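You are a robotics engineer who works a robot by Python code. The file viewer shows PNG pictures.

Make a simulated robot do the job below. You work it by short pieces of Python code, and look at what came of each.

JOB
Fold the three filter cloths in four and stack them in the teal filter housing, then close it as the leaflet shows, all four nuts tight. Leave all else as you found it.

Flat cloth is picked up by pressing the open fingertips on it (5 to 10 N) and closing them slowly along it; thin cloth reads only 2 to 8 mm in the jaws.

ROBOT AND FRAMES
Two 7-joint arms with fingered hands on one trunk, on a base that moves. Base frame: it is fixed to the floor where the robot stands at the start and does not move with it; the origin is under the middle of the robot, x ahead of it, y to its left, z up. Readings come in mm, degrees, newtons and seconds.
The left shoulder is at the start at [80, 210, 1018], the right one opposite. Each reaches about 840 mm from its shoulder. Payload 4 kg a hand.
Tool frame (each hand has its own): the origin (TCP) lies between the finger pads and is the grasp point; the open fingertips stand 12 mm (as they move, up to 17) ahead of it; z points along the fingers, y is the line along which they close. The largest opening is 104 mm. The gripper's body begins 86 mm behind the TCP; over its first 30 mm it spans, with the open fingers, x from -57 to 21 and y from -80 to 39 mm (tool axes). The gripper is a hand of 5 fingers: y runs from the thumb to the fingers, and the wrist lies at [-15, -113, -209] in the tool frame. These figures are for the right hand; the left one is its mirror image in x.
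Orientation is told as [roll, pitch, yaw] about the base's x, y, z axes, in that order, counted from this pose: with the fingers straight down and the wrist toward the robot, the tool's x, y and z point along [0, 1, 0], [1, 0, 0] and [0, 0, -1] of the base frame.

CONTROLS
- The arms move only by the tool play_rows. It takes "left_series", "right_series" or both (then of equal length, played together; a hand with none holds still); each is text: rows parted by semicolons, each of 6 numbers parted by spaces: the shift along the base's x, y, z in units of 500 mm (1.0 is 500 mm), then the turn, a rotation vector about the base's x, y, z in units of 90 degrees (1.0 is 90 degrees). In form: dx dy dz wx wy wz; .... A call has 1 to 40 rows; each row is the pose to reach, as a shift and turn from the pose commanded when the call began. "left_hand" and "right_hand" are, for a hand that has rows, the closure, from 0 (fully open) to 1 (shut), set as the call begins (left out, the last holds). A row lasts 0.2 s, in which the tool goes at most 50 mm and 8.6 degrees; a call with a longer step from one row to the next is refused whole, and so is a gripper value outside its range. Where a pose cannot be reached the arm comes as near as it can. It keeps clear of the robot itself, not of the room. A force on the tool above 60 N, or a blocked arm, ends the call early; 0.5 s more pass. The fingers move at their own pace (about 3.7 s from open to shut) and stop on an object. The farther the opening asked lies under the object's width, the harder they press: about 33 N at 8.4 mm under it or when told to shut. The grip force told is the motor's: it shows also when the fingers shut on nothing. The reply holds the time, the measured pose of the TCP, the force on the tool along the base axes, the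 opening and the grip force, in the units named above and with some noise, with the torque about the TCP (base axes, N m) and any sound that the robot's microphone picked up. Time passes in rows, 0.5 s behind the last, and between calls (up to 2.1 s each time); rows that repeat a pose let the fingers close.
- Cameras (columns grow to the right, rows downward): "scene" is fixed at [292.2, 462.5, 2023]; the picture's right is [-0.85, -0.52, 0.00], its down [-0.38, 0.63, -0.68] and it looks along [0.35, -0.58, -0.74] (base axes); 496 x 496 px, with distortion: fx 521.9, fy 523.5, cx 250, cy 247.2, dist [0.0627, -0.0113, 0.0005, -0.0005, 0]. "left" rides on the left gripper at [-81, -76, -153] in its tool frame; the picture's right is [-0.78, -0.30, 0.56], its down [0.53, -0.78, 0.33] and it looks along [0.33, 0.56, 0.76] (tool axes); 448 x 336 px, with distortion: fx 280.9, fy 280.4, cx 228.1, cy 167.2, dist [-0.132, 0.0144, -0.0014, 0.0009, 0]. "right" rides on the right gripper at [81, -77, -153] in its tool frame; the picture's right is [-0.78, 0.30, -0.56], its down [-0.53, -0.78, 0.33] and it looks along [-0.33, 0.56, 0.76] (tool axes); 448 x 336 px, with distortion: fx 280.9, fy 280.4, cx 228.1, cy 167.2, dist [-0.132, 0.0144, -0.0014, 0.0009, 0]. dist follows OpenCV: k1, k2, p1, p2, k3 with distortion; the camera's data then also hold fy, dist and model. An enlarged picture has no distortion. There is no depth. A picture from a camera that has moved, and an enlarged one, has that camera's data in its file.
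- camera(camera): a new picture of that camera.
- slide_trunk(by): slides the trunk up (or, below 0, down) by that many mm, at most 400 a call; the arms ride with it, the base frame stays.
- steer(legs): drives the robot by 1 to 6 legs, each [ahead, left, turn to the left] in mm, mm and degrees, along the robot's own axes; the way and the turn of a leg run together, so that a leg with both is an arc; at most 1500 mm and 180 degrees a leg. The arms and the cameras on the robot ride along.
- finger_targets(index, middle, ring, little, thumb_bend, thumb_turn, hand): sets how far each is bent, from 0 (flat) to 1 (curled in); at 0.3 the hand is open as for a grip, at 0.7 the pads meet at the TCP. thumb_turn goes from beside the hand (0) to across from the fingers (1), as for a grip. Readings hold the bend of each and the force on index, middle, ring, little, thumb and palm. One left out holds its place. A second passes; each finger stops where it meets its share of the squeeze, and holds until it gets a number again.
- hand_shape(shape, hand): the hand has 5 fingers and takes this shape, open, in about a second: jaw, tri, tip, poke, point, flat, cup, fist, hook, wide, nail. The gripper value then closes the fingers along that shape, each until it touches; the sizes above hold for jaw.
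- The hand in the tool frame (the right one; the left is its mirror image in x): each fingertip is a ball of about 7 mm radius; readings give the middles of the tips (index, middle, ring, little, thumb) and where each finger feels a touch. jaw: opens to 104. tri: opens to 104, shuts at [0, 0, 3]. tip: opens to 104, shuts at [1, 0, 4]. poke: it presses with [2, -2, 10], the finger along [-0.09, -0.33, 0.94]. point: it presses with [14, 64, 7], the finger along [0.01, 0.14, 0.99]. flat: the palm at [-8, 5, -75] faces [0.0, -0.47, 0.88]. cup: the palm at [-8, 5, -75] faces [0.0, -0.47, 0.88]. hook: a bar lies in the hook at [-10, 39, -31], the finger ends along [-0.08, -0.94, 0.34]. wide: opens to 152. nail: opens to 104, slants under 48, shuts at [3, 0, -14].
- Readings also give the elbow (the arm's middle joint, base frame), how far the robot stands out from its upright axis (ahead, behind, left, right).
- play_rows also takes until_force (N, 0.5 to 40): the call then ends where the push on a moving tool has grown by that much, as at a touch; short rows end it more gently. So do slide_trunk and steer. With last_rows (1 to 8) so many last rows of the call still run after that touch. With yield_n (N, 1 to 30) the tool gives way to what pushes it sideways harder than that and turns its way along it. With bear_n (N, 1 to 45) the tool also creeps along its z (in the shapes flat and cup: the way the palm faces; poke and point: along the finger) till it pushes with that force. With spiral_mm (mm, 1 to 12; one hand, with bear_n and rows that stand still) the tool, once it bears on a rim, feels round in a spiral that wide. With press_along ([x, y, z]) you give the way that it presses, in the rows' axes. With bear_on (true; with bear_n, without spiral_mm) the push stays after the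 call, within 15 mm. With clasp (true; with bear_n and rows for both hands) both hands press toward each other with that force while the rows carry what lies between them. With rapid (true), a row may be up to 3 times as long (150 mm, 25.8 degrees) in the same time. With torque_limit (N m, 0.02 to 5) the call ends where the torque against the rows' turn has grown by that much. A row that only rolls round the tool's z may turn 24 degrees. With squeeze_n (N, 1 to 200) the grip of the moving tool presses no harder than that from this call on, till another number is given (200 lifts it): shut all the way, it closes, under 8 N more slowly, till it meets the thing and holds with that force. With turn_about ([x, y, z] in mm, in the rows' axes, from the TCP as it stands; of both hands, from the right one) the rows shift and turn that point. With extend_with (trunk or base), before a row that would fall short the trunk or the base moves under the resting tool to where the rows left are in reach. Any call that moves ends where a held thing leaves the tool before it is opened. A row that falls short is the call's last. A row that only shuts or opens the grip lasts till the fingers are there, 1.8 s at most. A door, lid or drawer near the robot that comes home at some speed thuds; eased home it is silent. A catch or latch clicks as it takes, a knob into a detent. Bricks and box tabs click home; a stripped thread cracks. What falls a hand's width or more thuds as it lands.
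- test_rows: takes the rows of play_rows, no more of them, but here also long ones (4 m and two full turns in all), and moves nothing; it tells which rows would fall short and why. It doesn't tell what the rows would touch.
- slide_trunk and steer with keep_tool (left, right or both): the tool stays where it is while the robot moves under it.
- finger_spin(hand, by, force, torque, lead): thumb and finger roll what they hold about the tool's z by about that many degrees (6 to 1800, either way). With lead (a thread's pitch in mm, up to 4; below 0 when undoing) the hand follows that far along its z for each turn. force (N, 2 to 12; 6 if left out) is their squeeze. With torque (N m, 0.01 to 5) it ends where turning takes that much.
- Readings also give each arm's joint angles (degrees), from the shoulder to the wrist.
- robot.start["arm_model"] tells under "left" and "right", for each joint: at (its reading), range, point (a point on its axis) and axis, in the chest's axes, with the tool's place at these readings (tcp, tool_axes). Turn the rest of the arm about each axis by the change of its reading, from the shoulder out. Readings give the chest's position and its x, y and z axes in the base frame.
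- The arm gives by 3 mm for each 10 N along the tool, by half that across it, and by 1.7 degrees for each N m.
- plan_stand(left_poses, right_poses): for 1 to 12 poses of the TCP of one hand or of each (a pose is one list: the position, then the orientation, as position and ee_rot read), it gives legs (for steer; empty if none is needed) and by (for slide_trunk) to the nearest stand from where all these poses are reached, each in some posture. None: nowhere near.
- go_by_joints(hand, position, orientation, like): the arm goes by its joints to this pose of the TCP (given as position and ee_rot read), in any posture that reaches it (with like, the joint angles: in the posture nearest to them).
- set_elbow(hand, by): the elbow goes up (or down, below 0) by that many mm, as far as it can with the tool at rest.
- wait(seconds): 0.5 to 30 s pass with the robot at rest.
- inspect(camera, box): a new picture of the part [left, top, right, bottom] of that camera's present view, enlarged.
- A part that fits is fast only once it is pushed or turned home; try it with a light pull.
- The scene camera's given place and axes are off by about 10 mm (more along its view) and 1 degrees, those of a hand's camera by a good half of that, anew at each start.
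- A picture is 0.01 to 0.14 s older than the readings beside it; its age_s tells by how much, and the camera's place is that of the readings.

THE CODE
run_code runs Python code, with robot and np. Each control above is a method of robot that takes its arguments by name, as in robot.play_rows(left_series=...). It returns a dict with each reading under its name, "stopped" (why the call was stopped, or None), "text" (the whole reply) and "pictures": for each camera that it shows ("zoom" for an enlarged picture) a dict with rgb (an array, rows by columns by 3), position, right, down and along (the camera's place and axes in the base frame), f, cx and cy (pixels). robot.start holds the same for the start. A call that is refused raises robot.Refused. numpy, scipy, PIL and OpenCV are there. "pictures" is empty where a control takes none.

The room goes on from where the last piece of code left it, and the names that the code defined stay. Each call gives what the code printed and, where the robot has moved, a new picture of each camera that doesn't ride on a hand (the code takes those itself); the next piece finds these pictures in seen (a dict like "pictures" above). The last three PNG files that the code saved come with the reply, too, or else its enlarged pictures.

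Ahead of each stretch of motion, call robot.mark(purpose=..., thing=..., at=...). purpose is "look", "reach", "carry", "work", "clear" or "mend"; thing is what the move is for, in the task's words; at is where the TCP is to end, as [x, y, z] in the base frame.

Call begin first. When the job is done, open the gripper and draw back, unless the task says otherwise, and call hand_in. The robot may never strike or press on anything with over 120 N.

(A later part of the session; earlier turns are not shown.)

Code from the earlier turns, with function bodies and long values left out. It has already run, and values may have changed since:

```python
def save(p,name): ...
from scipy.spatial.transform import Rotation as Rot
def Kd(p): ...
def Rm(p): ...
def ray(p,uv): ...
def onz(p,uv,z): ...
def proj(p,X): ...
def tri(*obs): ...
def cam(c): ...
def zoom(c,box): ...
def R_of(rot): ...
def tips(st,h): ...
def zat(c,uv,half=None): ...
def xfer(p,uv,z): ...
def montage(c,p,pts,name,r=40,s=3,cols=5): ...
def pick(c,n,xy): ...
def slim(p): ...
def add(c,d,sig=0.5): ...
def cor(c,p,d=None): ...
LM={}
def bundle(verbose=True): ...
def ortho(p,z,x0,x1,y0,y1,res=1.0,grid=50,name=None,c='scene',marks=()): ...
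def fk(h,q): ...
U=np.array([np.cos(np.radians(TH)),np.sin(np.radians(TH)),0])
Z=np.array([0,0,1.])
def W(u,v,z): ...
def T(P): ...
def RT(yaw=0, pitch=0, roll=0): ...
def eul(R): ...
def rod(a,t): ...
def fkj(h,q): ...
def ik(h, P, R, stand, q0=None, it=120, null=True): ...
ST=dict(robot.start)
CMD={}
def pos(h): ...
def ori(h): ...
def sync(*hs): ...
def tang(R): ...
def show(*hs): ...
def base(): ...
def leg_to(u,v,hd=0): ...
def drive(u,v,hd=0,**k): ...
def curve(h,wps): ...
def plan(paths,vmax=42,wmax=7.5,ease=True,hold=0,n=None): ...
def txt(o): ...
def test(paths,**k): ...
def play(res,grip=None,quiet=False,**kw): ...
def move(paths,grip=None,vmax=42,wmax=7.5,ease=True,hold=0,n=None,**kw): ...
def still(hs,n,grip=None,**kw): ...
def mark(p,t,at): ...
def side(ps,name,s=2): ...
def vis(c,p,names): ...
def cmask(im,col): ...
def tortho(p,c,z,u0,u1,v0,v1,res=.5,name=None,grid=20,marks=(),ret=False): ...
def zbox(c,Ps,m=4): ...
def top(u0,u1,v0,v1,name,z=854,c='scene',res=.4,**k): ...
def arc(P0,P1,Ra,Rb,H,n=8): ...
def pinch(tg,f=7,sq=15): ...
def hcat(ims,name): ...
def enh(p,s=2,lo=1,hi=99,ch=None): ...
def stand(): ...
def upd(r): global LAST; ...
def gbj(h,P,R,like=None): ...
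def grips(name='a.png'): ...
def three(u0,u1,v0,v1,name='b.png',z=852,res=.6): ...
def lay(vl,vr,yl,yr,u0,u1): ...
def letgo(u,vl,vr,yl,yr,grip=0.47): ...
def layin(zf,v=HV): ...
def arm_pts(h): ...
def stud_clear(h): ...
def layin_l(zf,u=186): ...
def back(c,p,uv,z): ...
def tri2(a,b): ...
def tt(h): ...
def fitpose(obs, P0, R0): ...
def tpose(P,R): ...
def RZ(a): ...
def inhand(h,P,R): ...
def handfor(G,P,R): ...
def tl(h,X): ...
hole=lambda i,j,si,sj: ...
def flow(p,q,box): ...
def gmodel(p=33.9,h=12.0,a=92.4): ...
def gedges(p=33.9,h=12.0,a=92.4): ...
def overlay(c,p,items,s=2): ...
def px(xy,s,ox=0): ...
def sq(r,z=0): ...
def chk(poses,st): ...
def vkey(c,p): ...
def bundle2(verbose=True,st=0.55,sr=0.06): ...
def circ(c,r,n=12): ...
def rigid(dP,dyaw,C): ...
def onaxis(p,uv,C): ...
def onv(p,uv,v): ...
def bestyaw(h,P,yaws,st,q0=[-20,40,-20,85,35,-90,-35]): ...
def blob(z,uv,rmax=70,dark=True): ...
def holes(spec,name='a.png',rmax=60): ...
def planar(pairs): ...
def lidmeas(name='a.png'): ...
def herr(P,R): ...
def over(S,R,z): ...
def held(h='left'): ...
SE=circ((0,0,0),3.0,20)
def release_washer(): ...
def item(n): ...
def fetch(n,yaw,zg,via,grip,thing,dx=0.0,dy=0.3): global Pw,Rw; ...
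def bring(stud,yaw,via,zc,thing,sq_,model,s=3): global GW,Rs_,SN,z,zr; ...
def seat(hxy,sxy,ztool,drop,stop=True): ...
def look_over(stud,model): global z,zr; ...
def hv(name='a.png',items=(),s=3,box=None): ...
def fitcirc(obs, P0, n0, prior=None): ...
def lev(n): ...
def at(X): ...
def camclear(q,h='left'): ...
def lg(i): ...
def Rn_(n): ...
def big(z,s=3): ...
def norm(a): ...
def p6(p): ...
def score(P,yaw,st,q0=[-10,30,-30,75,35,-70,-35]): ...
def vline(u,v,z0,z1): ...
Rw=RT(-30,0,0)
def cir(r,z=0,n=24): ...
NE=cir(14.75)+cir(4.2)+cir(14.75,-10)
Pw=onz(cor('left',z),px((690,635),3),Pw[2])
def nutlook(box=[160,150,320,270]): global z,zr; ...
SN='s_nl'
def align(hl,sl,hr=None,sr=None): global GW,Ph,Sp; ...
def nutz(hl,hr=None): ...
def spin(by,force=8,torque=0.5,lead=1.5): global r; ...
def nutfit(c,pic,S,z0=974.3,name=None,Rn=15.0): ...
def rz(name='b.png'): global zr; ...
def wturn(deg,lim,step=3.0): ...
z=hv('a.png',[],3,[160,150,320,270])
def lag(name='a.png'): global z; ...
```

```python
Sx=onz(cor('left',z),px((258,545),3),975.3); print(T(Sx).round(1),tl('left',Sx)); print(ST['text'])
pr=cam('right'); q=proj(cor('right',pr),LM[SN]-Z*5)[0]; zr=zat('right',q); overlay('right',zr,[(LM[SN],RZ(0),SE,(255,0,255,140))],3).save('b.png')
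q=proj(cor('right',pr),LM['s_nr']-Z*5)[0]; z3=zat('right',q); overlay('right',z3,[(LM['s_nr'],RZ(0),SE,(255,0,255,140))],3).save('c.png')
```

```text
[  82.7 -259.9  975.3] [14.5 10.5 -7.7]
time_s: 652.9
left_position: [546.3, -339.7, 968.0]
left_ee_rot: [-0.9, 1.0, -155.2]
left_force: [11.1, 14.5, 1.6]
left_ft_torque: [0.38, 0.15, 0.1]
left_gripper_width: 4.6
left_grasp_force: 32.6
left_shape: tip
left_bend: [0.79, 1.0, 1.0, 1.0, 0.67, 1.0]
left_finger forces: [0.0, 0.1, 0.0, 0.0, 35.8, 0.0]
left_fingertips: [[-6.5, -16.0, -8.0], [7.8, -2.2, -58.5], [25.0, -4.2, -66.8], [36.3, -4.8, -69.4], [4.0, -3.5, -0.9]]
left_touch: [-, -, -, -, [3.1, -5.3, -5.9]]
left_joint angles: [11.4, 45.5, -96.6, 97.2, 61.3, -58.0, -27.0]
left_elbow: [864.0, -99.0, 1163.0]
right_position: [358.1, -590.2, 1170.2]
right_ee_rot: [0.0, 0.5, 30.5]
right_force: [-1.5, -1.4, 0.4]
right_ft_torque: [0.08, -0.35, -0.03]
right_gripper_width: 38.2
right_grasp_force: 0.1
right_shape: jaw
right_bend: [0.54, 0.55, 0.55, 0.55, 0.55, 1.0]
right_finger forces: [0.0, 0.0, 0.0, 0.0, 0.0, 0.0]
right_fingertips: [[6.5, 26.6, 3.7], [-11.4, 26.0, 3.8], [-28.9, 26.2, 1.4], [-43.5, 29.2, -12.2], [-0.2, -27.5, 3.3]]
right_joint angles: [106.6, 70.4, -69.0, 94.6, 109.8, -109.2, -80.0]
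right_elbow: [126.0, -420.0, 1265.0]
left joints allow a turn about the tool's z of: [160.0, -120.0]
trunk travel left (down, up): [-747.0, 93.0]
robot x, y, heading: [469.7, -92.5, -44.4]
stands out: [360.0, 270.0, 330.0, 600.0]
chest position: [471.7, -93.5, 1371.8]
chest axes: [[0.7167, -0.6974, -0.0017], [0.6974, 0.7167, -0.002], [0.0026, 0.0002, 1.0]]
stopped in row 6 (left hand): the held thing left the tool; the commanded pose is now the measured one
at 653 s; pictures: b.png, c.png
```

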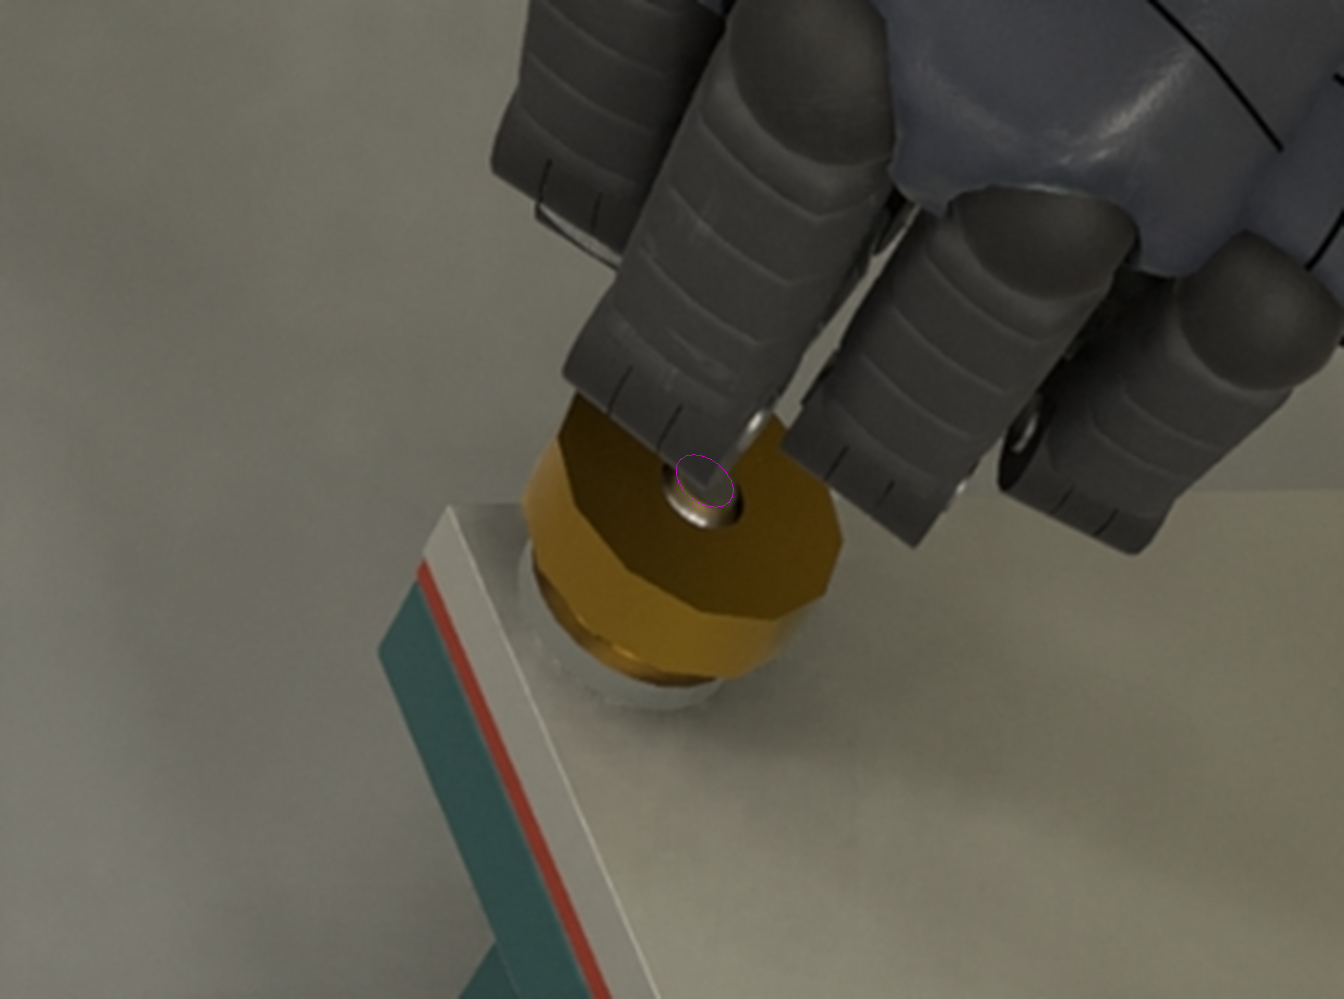

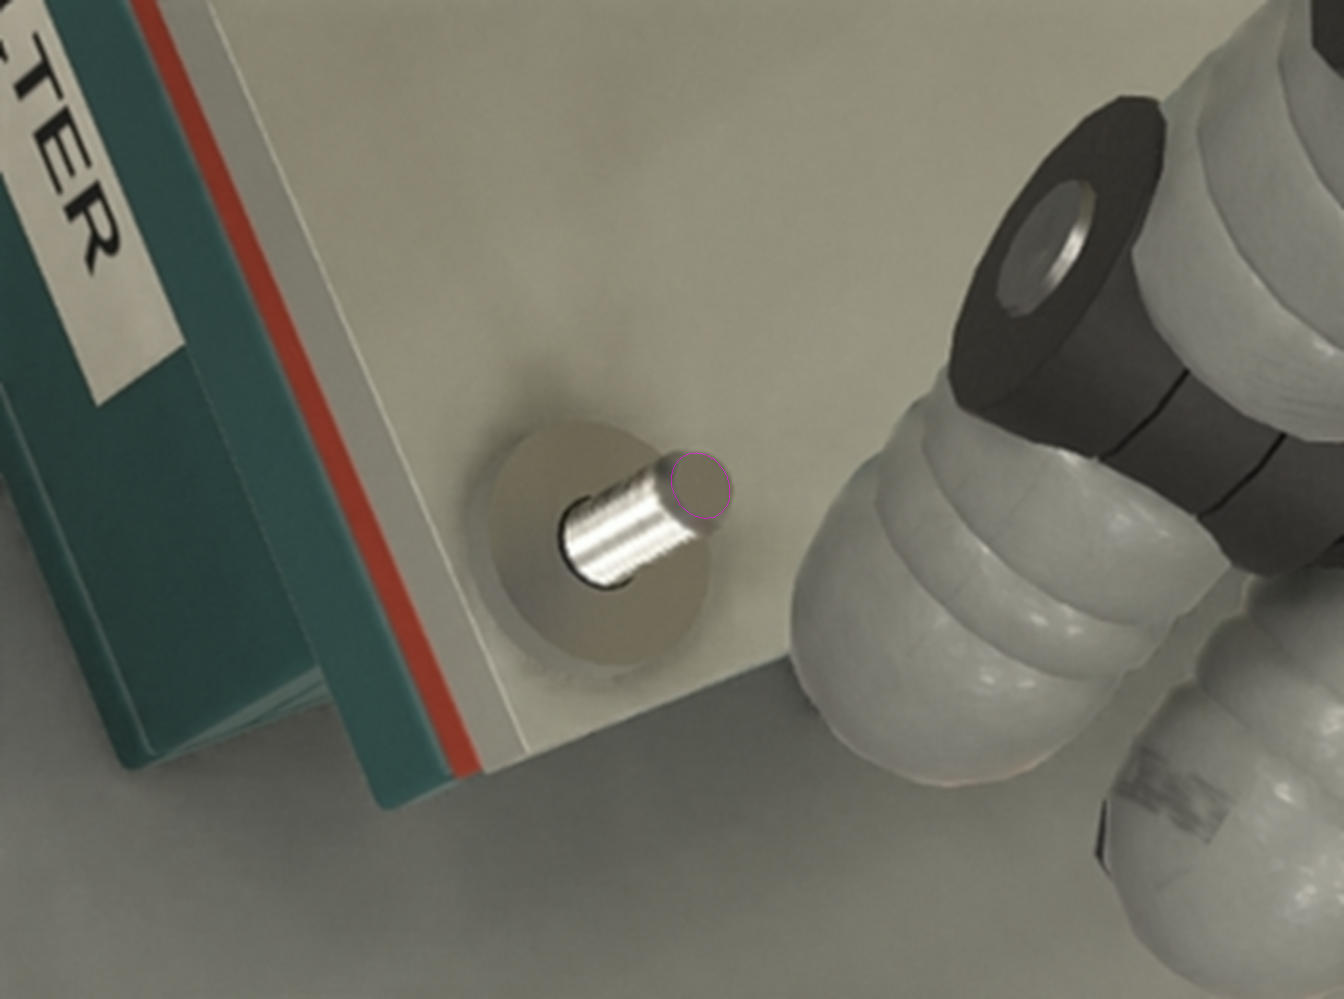

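```python
sync('left'); P0,R0=CMD['left']; Pn_=LM[SN].copy(); Pn_[2]=995
mark('mend','nut',Pn_)
away=-7*R0[:,0]-4*R0[:,1]
move({'left':[(P0+away+Z*3,None),(P0+away+Z*26,None)]},grip=0.60,vmax=8,ease=False)
Rg=RT(-72,0,0); OFF=np.array([-4.5,1.0,0]); Pa=Pn_-Rg@OFF
move({'left':[(Pa,Rg)]},hold=1,wmax=8.2)
print(tt('left')[[0,4]].tolist()); lag(); print(rz())
```

```text
left T [  79.  -241.8  995.6] ypr [-145.4   -0.7   -0.6] F [-0.4, -0.4, -0.2] w 44.1 g 0.0 ff [0.0, 0.0, 0.0, 0.0, 0.1, 0.0] q [11, 47, -94, 101, 62, -61, -24] elb [ 361.   47. 1169.]
left T [  84.7 -265.6  996.1] ypr [-71.9   0.1   0.4] F [0.4, 0.0, -1.4] w 42.6 g 0.0 ff [0.0, 0.1, 0.0, 0.0, 0.1, 0.1] q [-6, 23, -83, 107, -7, -87, 54] elb [ 248.   57. 1094.]
[[0.1, 28.0, 4.2], [-0.1, -29.5, 3.2]]
nut z 974.43 phase 6.7  nut-in-hand 18.6 cost 3
(np.float64(974.07), np.float64(7.3), np.float64(0.39), np.float64(2.3))
at 657 s; pictures: scene, a.png, b.png
```

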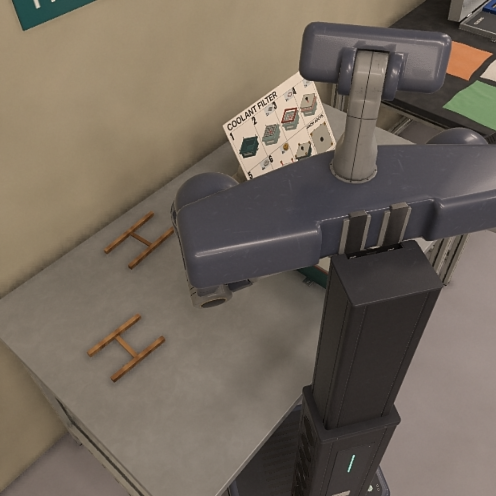

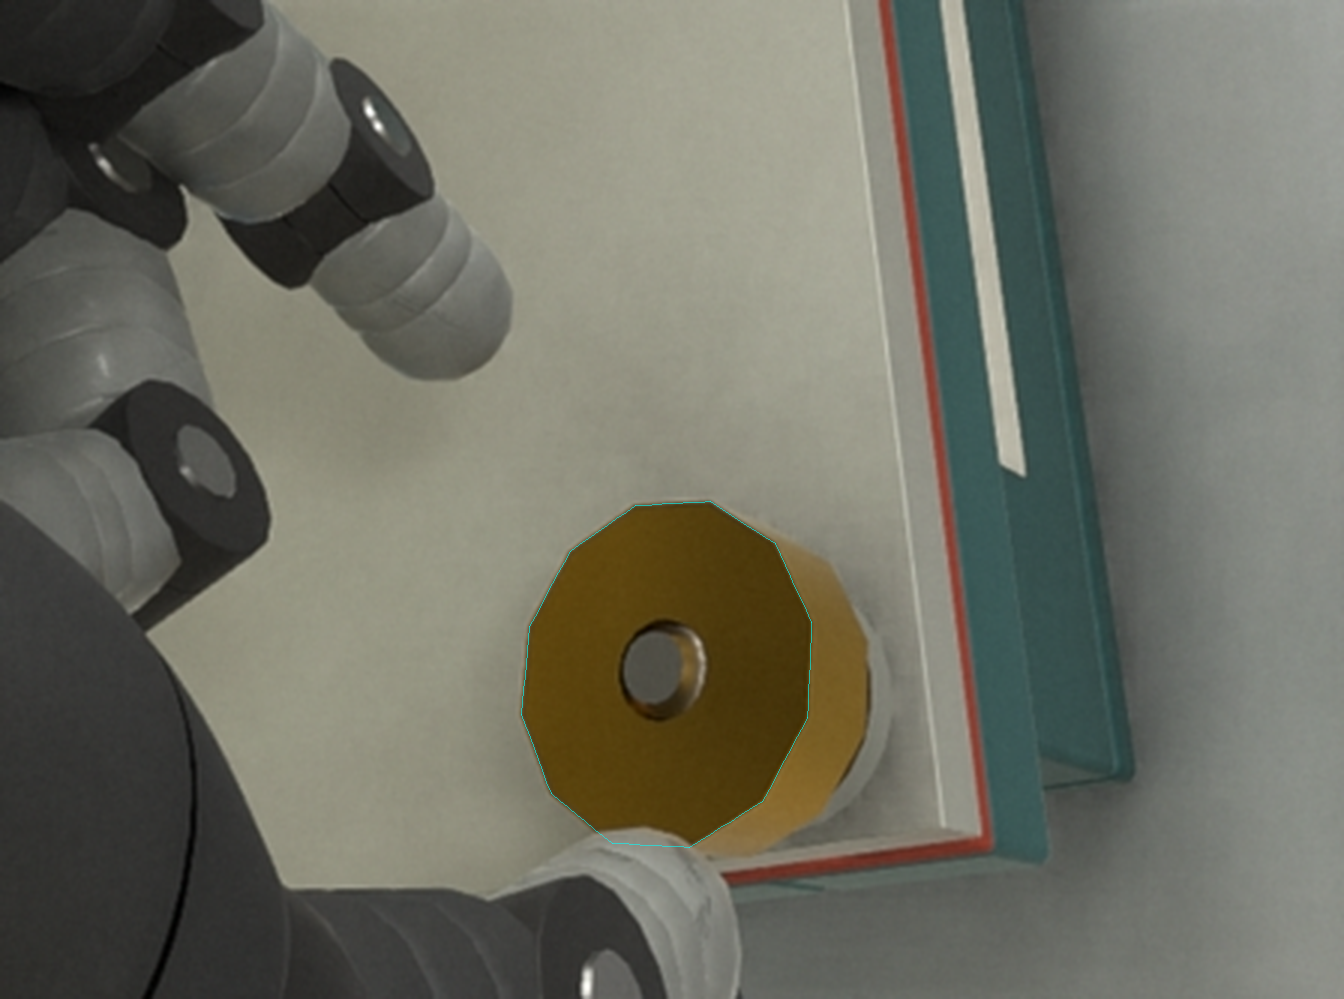

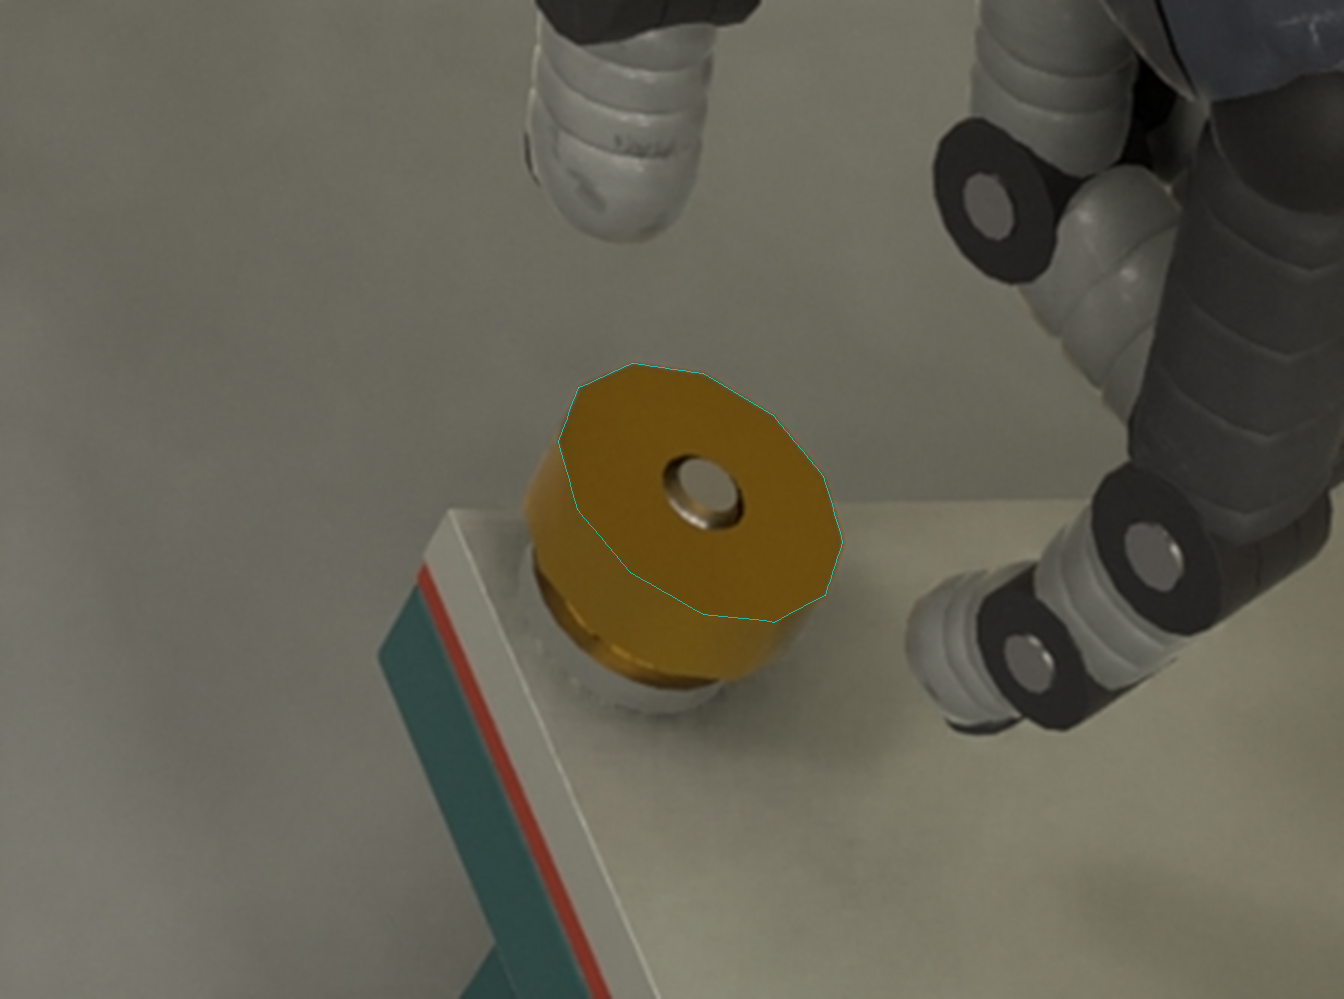

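```python
def wturn(deg,lim,step=2.5):
    n=int(np.ceil(abs(deg)/step)); e=-(ori('left')@OFF); e[2]=0
    rows=np.array([np.concatenate([Rot.from_euler('z',-x,degrees=True).apply(e)-e,[0,0,-x]]) for x in np.linspace(deg/n,deg,n)],float)
    y0=tang(ori('left'))[0]; t0=ST['left_ft_torque']
    play({'left':rows},torque_limit=lim); print('turned',round(y0-tang(ori('left'))[0],1),'torque',t0,'->',ST['left_ft_torque'],ST['stopped'],[l for l in ST['text'].split('\n') if 'sound' in l or 'heard' in l])
    print(tt('left')[[0,4]].tolist(),ST.get('left_touch'),'nut',tl('left',LM[SN]))
Pg=LM[SN]-Rg@OFF; Pg[2]=972.3
mark('work','nut',Pg); sync('left')
move({'left':[(Pg+Z*8,Rg),(Pg,None)]},vmax=9)
still(['left'],4,grip=1.0,squeeze_n=24)
print(tt('left')[[0,4]].tolist(),ST.get('left_touch'),ST['left_ft_torque'],'nut',tl('left',LM[SN])); lag(None)
wturn(15,0.7); lag()
```

```text
left T [  86.7 -258.1  972.1] ypr [-72.    0.2  -0.1] F [-0.1, -0.8, 0.1] w 42.6 g 0.0 ff [0.0, 0.0, 0.1, 0.0, 0.0, 0.0] q [3, 18, -90, 105, -11, -82, 52] elb [ 238.   85. 1087.]
left T [  87.3 -258.3  972.6] ypr [-72.    0.2  -0.1] F [1.0, -1.7, 0.3] w 23.6 g 10.6 ff [10.0, 0.1, 0.0, 0.1, 9.2, 0.0] q [3, 18, -90, 106, -11, -82, 52] elb [ 239.   84. 1087.]
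[[-0.3, 20.1, 4.0], [1.2, -18.1, 2.8]] [[-1.0, 16.1, 3.7], None, None, None, [-2.3, -13.1, 2.8]] [0.37, 0.0, 0.27] nut [-4.1  0.9 -2.8]
nut z 974.56 phase 6.0  nut-in-hand 18.0 cost 17
left T [  91.4 -259.1  972.1] ypr [-86.9   0.3   0. ] F [5.3, -1.3, 0.1] w 20.8 g 23.8 ff [20.9, 0.1, 0.0, 0.1, 19.2, 0.0] q [14, 24, -98, 107, 1, -73, 39] elb [ 270.   91. 1098.]
turned 14.9 torque [0.37, 0.0, 0.27] -> [0.18, -0.05, 0.3] None []
[[0.3, 18.5, 3.3], [0.3, -14.7, 2.2]] [[-1.9, 14.0, 2.7], None, None, None, [-2.9, -11.3, 2.3]] nut [-7.7  0.9 -3.3]
nut z 974.14 phase 7.0  nut-in-hand 3.9 cost 18
at 662 s; pictures: scene, a.png
```

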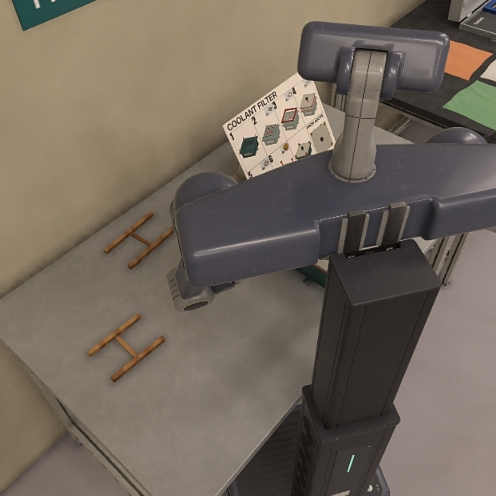

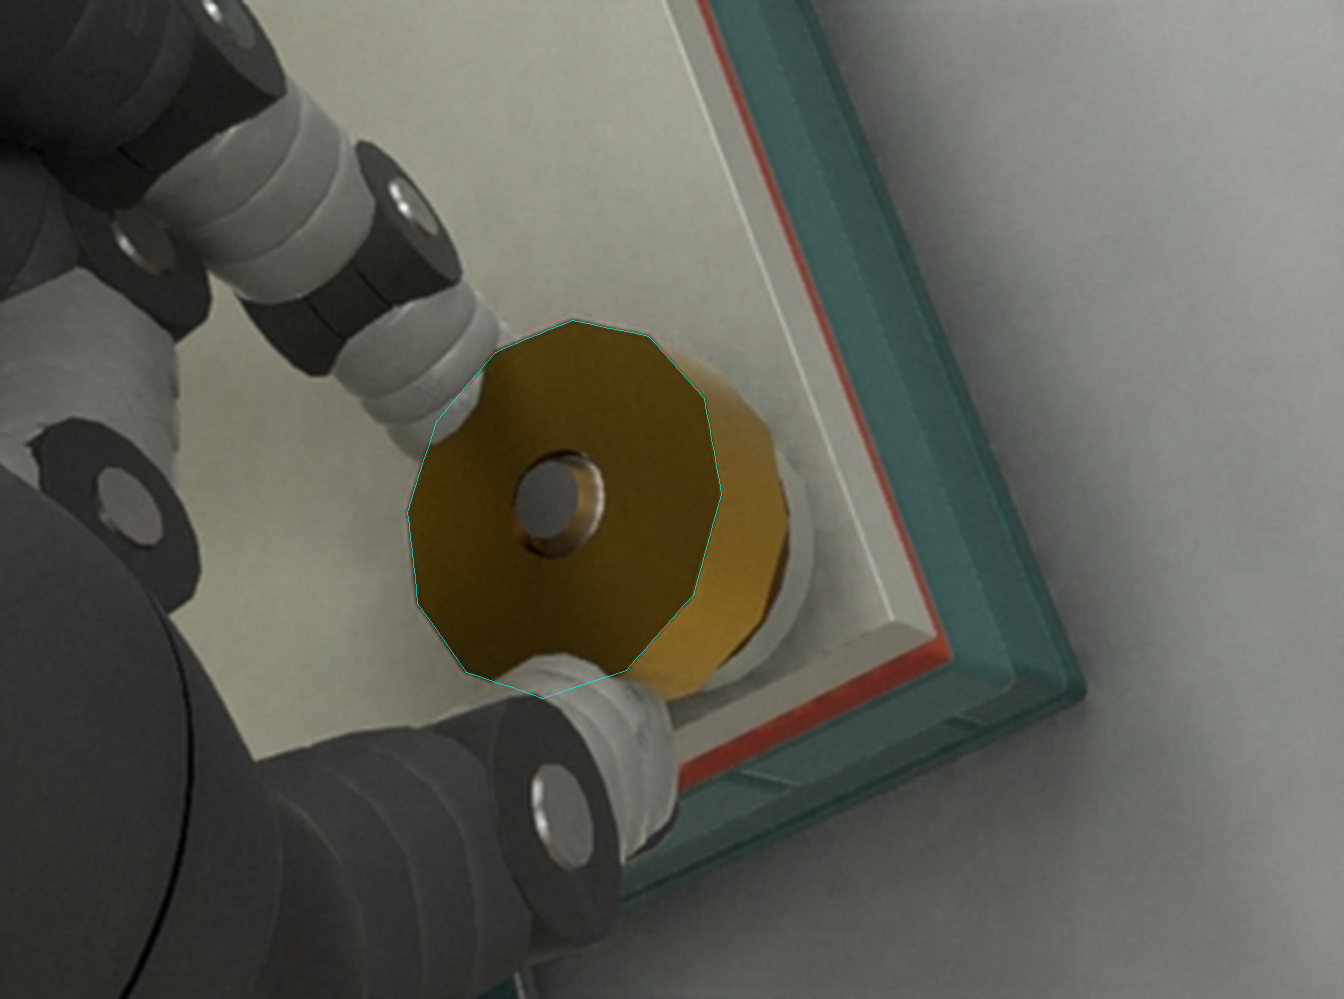

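```python
def wturn(deg,lim,step=2.5,dx=0,**kw):
    n=int(np.ceil(abs(deg)/step)); e=pos('left')-LM[SN]; e[2]=0; ex=ori('left')[:,0]*[1,1,0]
    rows=np.array([np.concatenate([Rot.from_euler('z',-x,degrees=True).apply(e+ex*dx*min(1,2*x/deg))-e,[0,0,-x]]) for x in np.linspace(deg/n,deg,n)],float)
    y0=tang(ori('left'))[0]; t0=ST['left_ft_torque']
    play({'left':rows},torque_limit=lim,**kw); print('turned',round(y0-tang(ori('left'))[0],1),'torque',t0,'->',ST['left_ft_torque'],ST['stopped'],[l for l in ST['text'].split('\n') if 'sound' in l or 'heard' in l])
    print(tt('left')[[0,4]].tolist(),ST.get('left_touch'),'nut',tl('left',LM[SN]),'F tool',(np.array(ST['left_force'])@ori('left')).round(1))
wturn(10,0.7,dx=-4.0); lag()
```

```text
left T [  92.5 -260.3  972.2] ypr [-96.1  -0.    0.5] F [12.6, -2.6, 0.9] w 20.2 g 24.0 ff [24.7, 0.0, 0.0, 0.1, 20.7, 0.1] q [15, 28, -99, 107, 9, -69, 31] elb [ 290.   86. 1108.]
turned 9.2 torque [0.18, -0.05, 0.3] -> [0.49, -0.03, 0.47] None []
[[-0.4, 16.5, 2.9], [-2.6, -15.9, 3.0]] [[-2.4, 15.0, 2.7], None, None, None, [-2.7, -11.0, 3.3]] nut [-8.7  1.  -3.3] F tool [12.8 -1.  -0.8]
nut z 973.91 phase 6.1  nut-in-hand 12.2 cost 18
at 663 s; pictures: scene, a.png
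```

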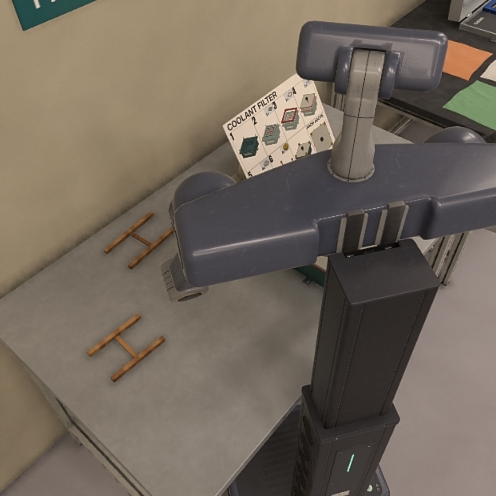

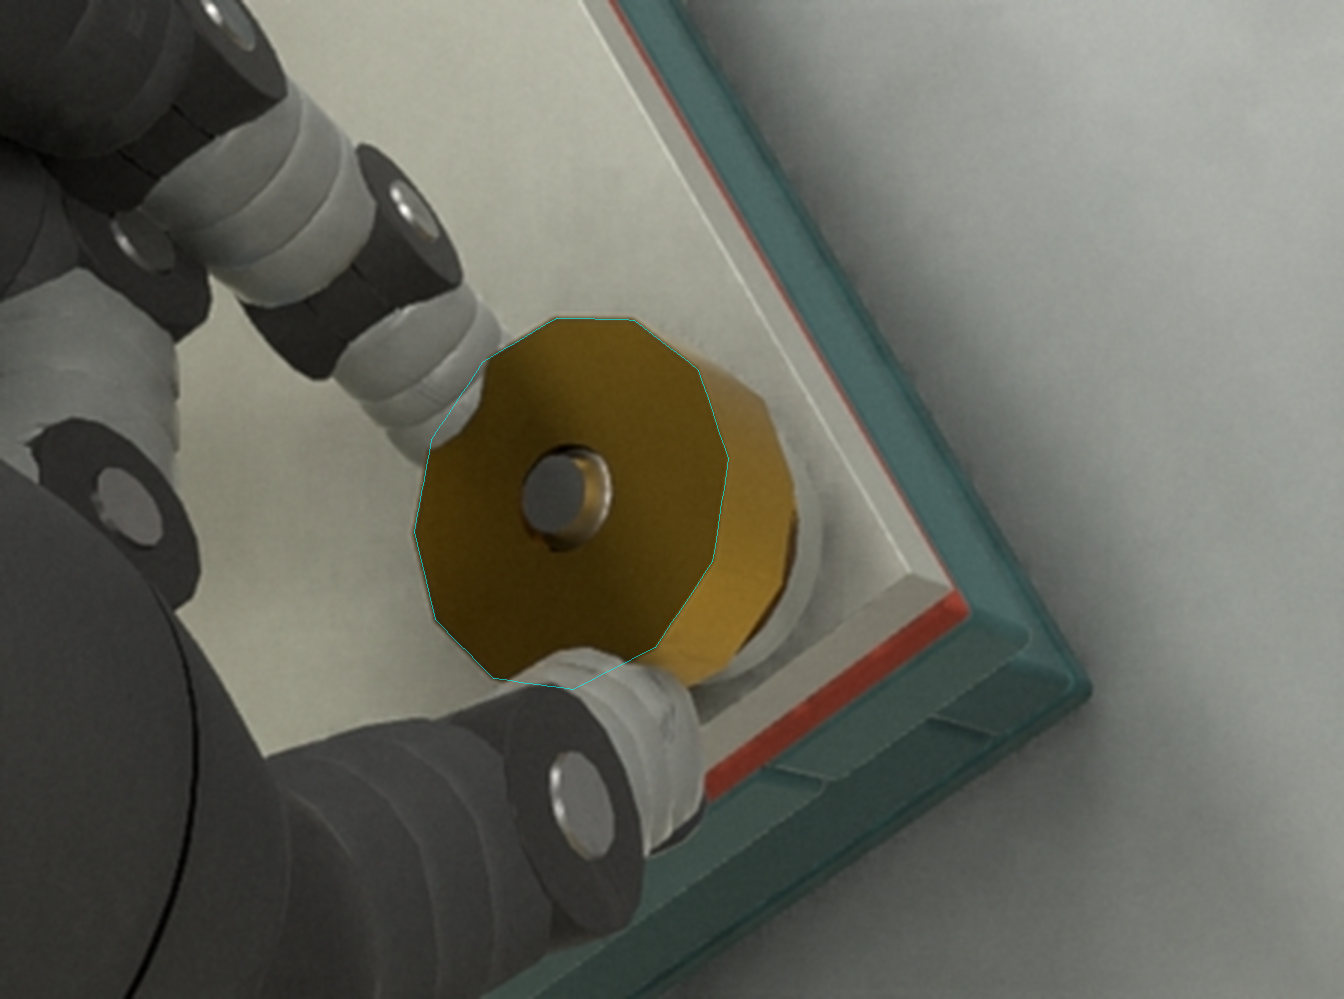

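```python
wturn(10,0.7,dx=-2.0,squeeze_n=200); lag()
```

```text
left T [  94.8 -261.4  971.8] ypr [-1.057e+02  1.000e-01  7.000e-01] F [19.4, -0.5, 1.2] w 19.3 g 32.7 ff [34.0, 0.0, 0.0, 0.0, 31.2, 0.0] q [15, 33, -100, 106, 19, -64, 22] elb [ 314.   79. 1124.]
turned 9.6 torque [0.49, -0.03, 0.47] -> [0.14, 0.0, 0.44] None []
[[-0.4, 16.5, 2.9], [-5.8, -15.1, 1.6]] [[-2.3, 15.1, 3.1], None, None, None, [-5.6, -10.5, 1.9]] nut [-10.8   2.   -3.7] F tool [17.7 -7.9 -1. ]
nut z 973.78 phase 5.3  nut-in-hand 21.0 cost 21
at 665 s; pictures: scene, a.png
```

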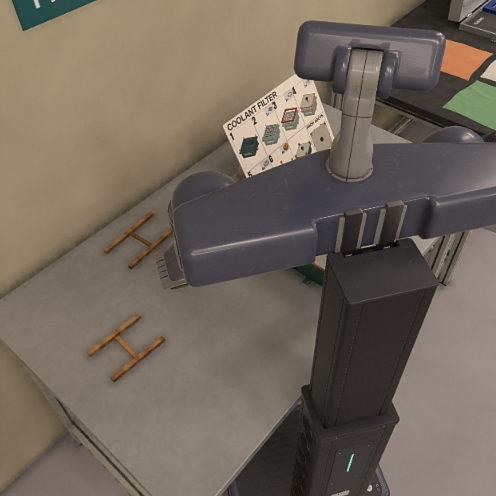

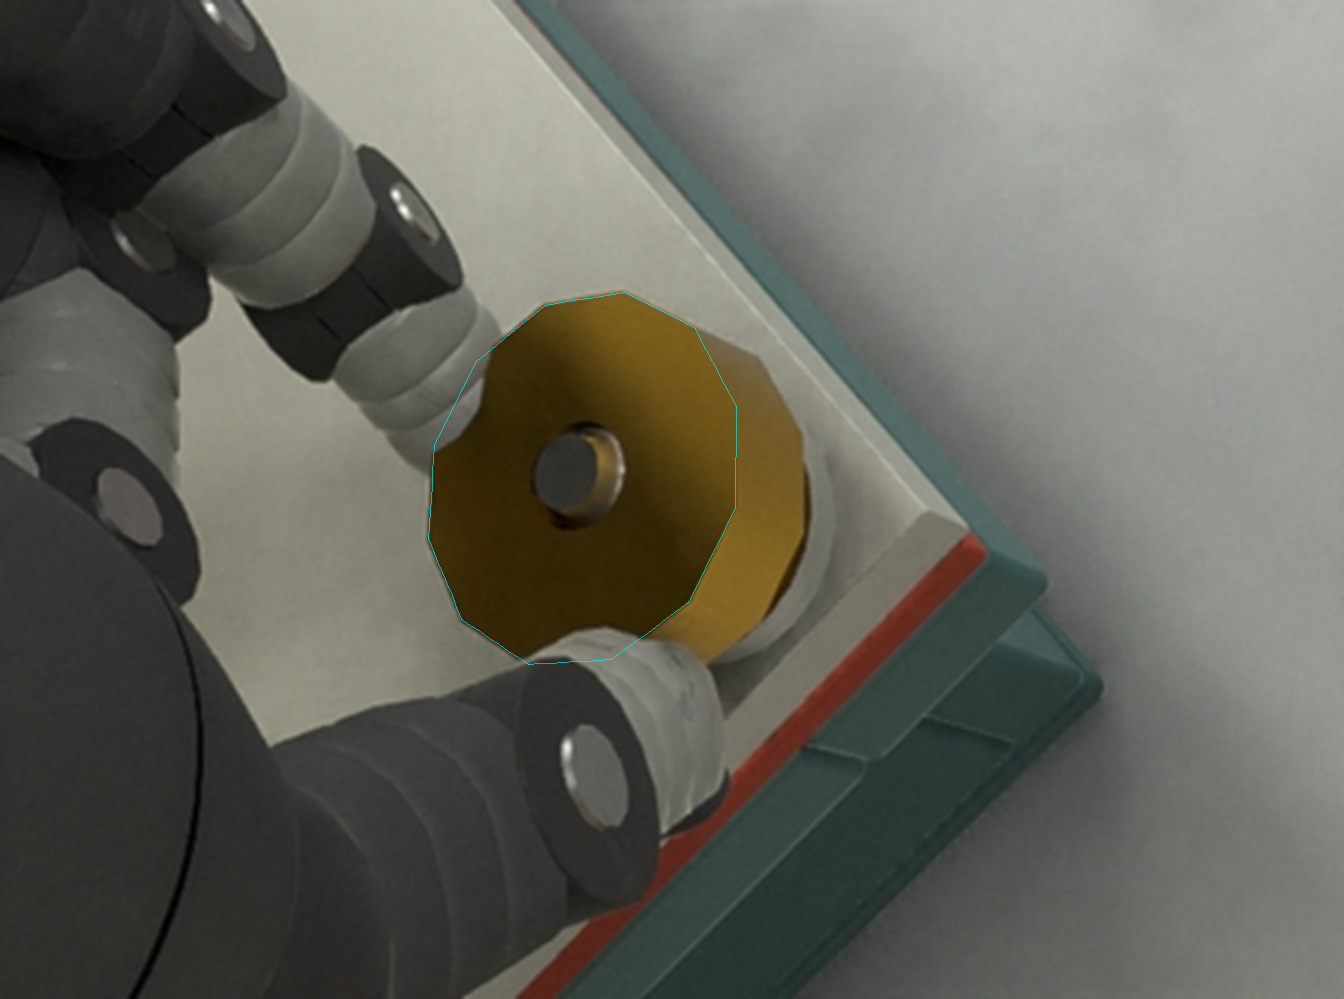

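```python
def est():
    t=ST.get('left_touch'); S=tl('left',LM[SN])[:2]; Fh=(np.array(ST['left_force'])@ori('left'))[:2]; ff=ST['left_finger forces']
    a=np.array(t[0][:2])-S; b=np.array(t[4][:2])-S; na=a/np.linalg.norm(a); nb=b/np.linalg.norm(b)
    # forces on the nut fa, fb: fa+fb=-Fh, -fa.na=ff0, -fb.nb=ff4
    fa=np.linalg.solve(np.array([-na,nb]),[ff[0],ff[4]-Fh@nb]); fb=-Fh-fa
    print('est torque %.2f'%((np.cross(a,fa)+np.cross(b,fb))/1000),fa.round(1),fb.round(1))
est()
wturn(5,0.8,step=0.9,dx=-9.0); lag(); est()
```

```text
est torque 0.26 [-20.7 -27.1] [ 2.9 35. ]
left T [  94.4 -262.1  971.9] ypr [-109.9   -0.2    1.3] F [30.8, -7.3, 2.2] w 19.2 g 32.7 ff [42.5, 0.0, 0.0, 0.0, 32.6, 0.0] q [14, 35, -99, 105, 22, -62, 18] elb [ 321.   74. 1129.]
turned 4.2 torque [0.14, 0.0, 0.44] -> [0.29, -0.01, 0.78] None []
[[-0.4, 16.5, 2.9], [-5.7, -14.6, 2.7]] [[-2.2, 14.9, 3.1], None, None, None, [-5.2, -10.9, 2.2]] nut [-10.5   1.9  -3.7] F tool [30.4 -8.9 -1.5]
nut z 973.56 phase 5.6  nut-in-hand 25.5 cost 19
est torque 0.47 [-34.8 -28.2] [ 4.4 37.1]
at 666 s; pictures: scene, a.png
```

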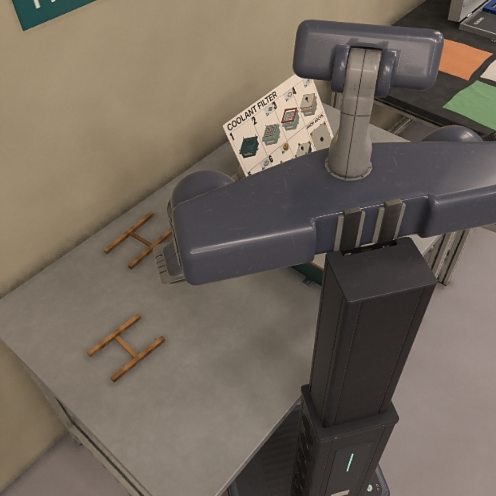

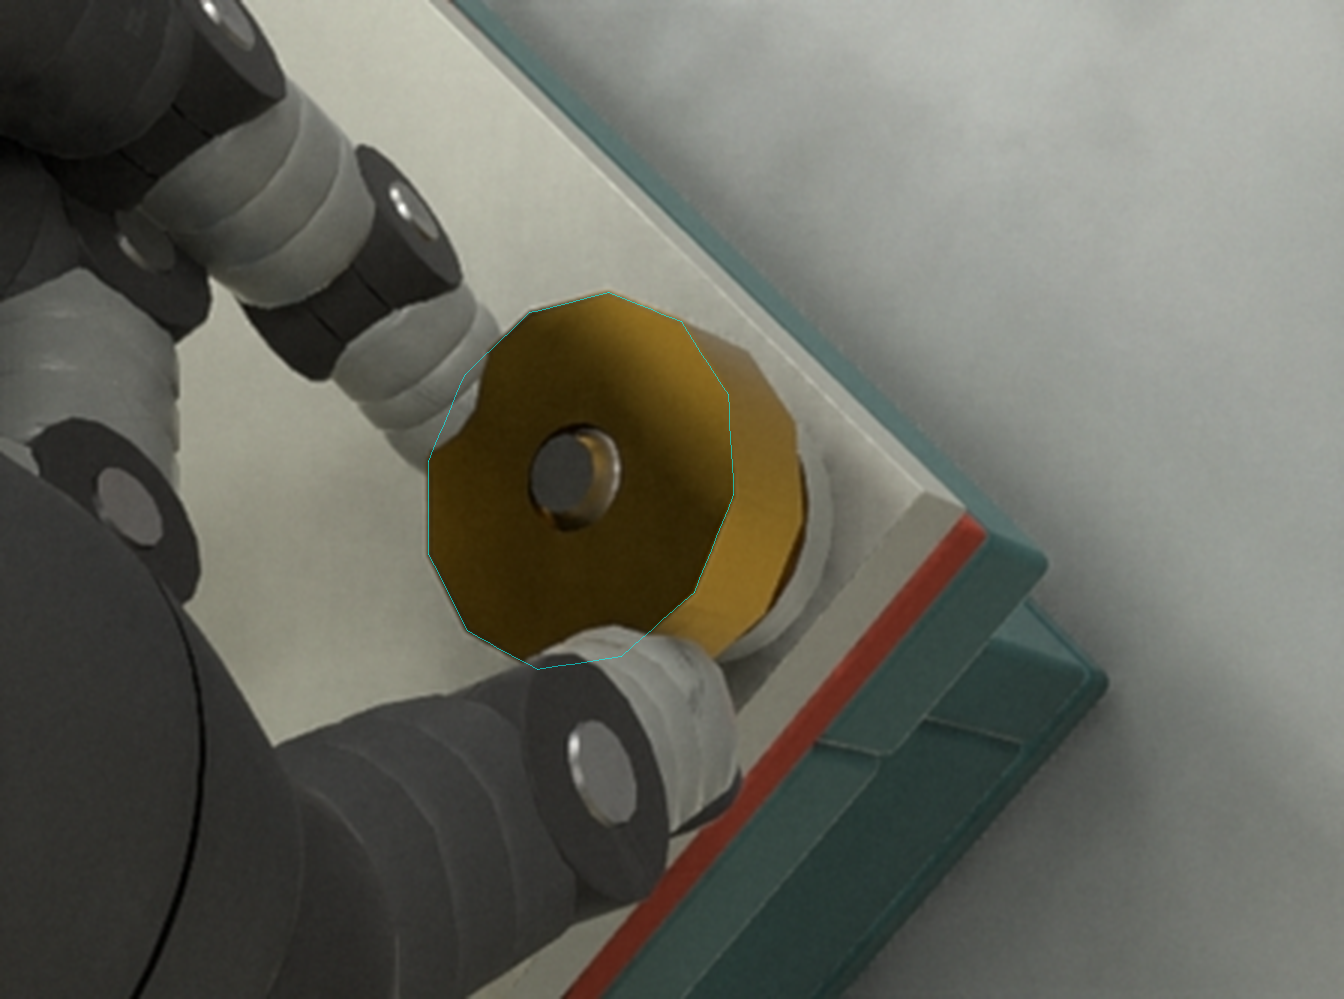

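```python
def unload(k=0.6):
    f=np.array(ST['left_force'])*[1,1,0]; d=f*k; n=max(1,int(np.ceil(np.linalg.norm(d)/7)))
    play({'left':np.array([np.concatenate([d*(i+1)/n,[0,0,0]]) for i in range(n)])},squeeze_n=7)
    still(['left'],2,grip=0.62); sync('left')
mark('clear','nut',pos('left')+Z*40)
unload(); print(tl('left',LM[SN]))
def goto_nut(n,yaw,via,grip=0.62):
    global Pw,Rw,z,zr
    Pw=LM[n].copy(); Pw[2]=875.4; Rw=RT(yaw,0,0); Pg=Pw.copy(); Pg[2]=873.8; P0,R0=CMD['left']
    mark('reach','nut',Pg)
    move({'left':[(P0+Z*30,R0)]+via+[(Pg+Z*80-U*18,Rw),(Pg+Z*27,Rw)]},grip=grip,hold=1); print(tt('left')[[0,4]].tolist(),ST['stopped'])
    z=hv('a.png',[(Pw,RZ(0),NE,(0,255,255,110))],3,[160,150,320,270])
    pr=cam('right'); q=proj(cor('right',pr),Pw)[0]
    zr=zat('right',q); overlay('right',zr,[(Pw,RZ(0),NE,(0,255,255,90))],3).save('b.png')
goto_nut('n2',-62,[(W(200,-258,1022),RT(-92,0,0)),(W(400,-275,1005),RT(-70,0,0))])
```

```text
left T [  96.6 -262.9  972.1] ypr [-1.114e+02  1.000e-01  3.000e-01] F [5.0, -7.2, -0.8] w 21.3 g 8.3 ff [9.3, 0.1, 0.0, 0.1, 4.4, 0.0] q [17, 37, -100, 105, 27, -60, 15] elb [ 328.   78. 1134.]
left T [  99.3 -263.5  972. ] ypr [-111.2   -0.     0.4] F [0.7, -1.0, 0.0] w 41.7 g 0.1 ff [0.0, 0.0, 0.0, 0.1, 0.0, 0.0] q [17, 37, -100, 104, 27, -60, 15] elb [ 329.   78. 1135.]
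[-15.6   2.7  -3.5]
left T [ 550.2 -290.2  900.7] ypr [-63.1   0.2  -0.4] F [-1.0, -1.0, -0.3] w 41.7 g 0.1 ff [0.1, 0.0, 0.1, 0.0, 0.0, 0.1] q [21, 51, -73, 46, 55, -37, -6] elb [ 377.   81. 1180.]
[[-0.0, 27.3, 4.0], [0.3, -28.0, 2.2]] None
at 674 s; pictures: scene, a.png, b.png
```

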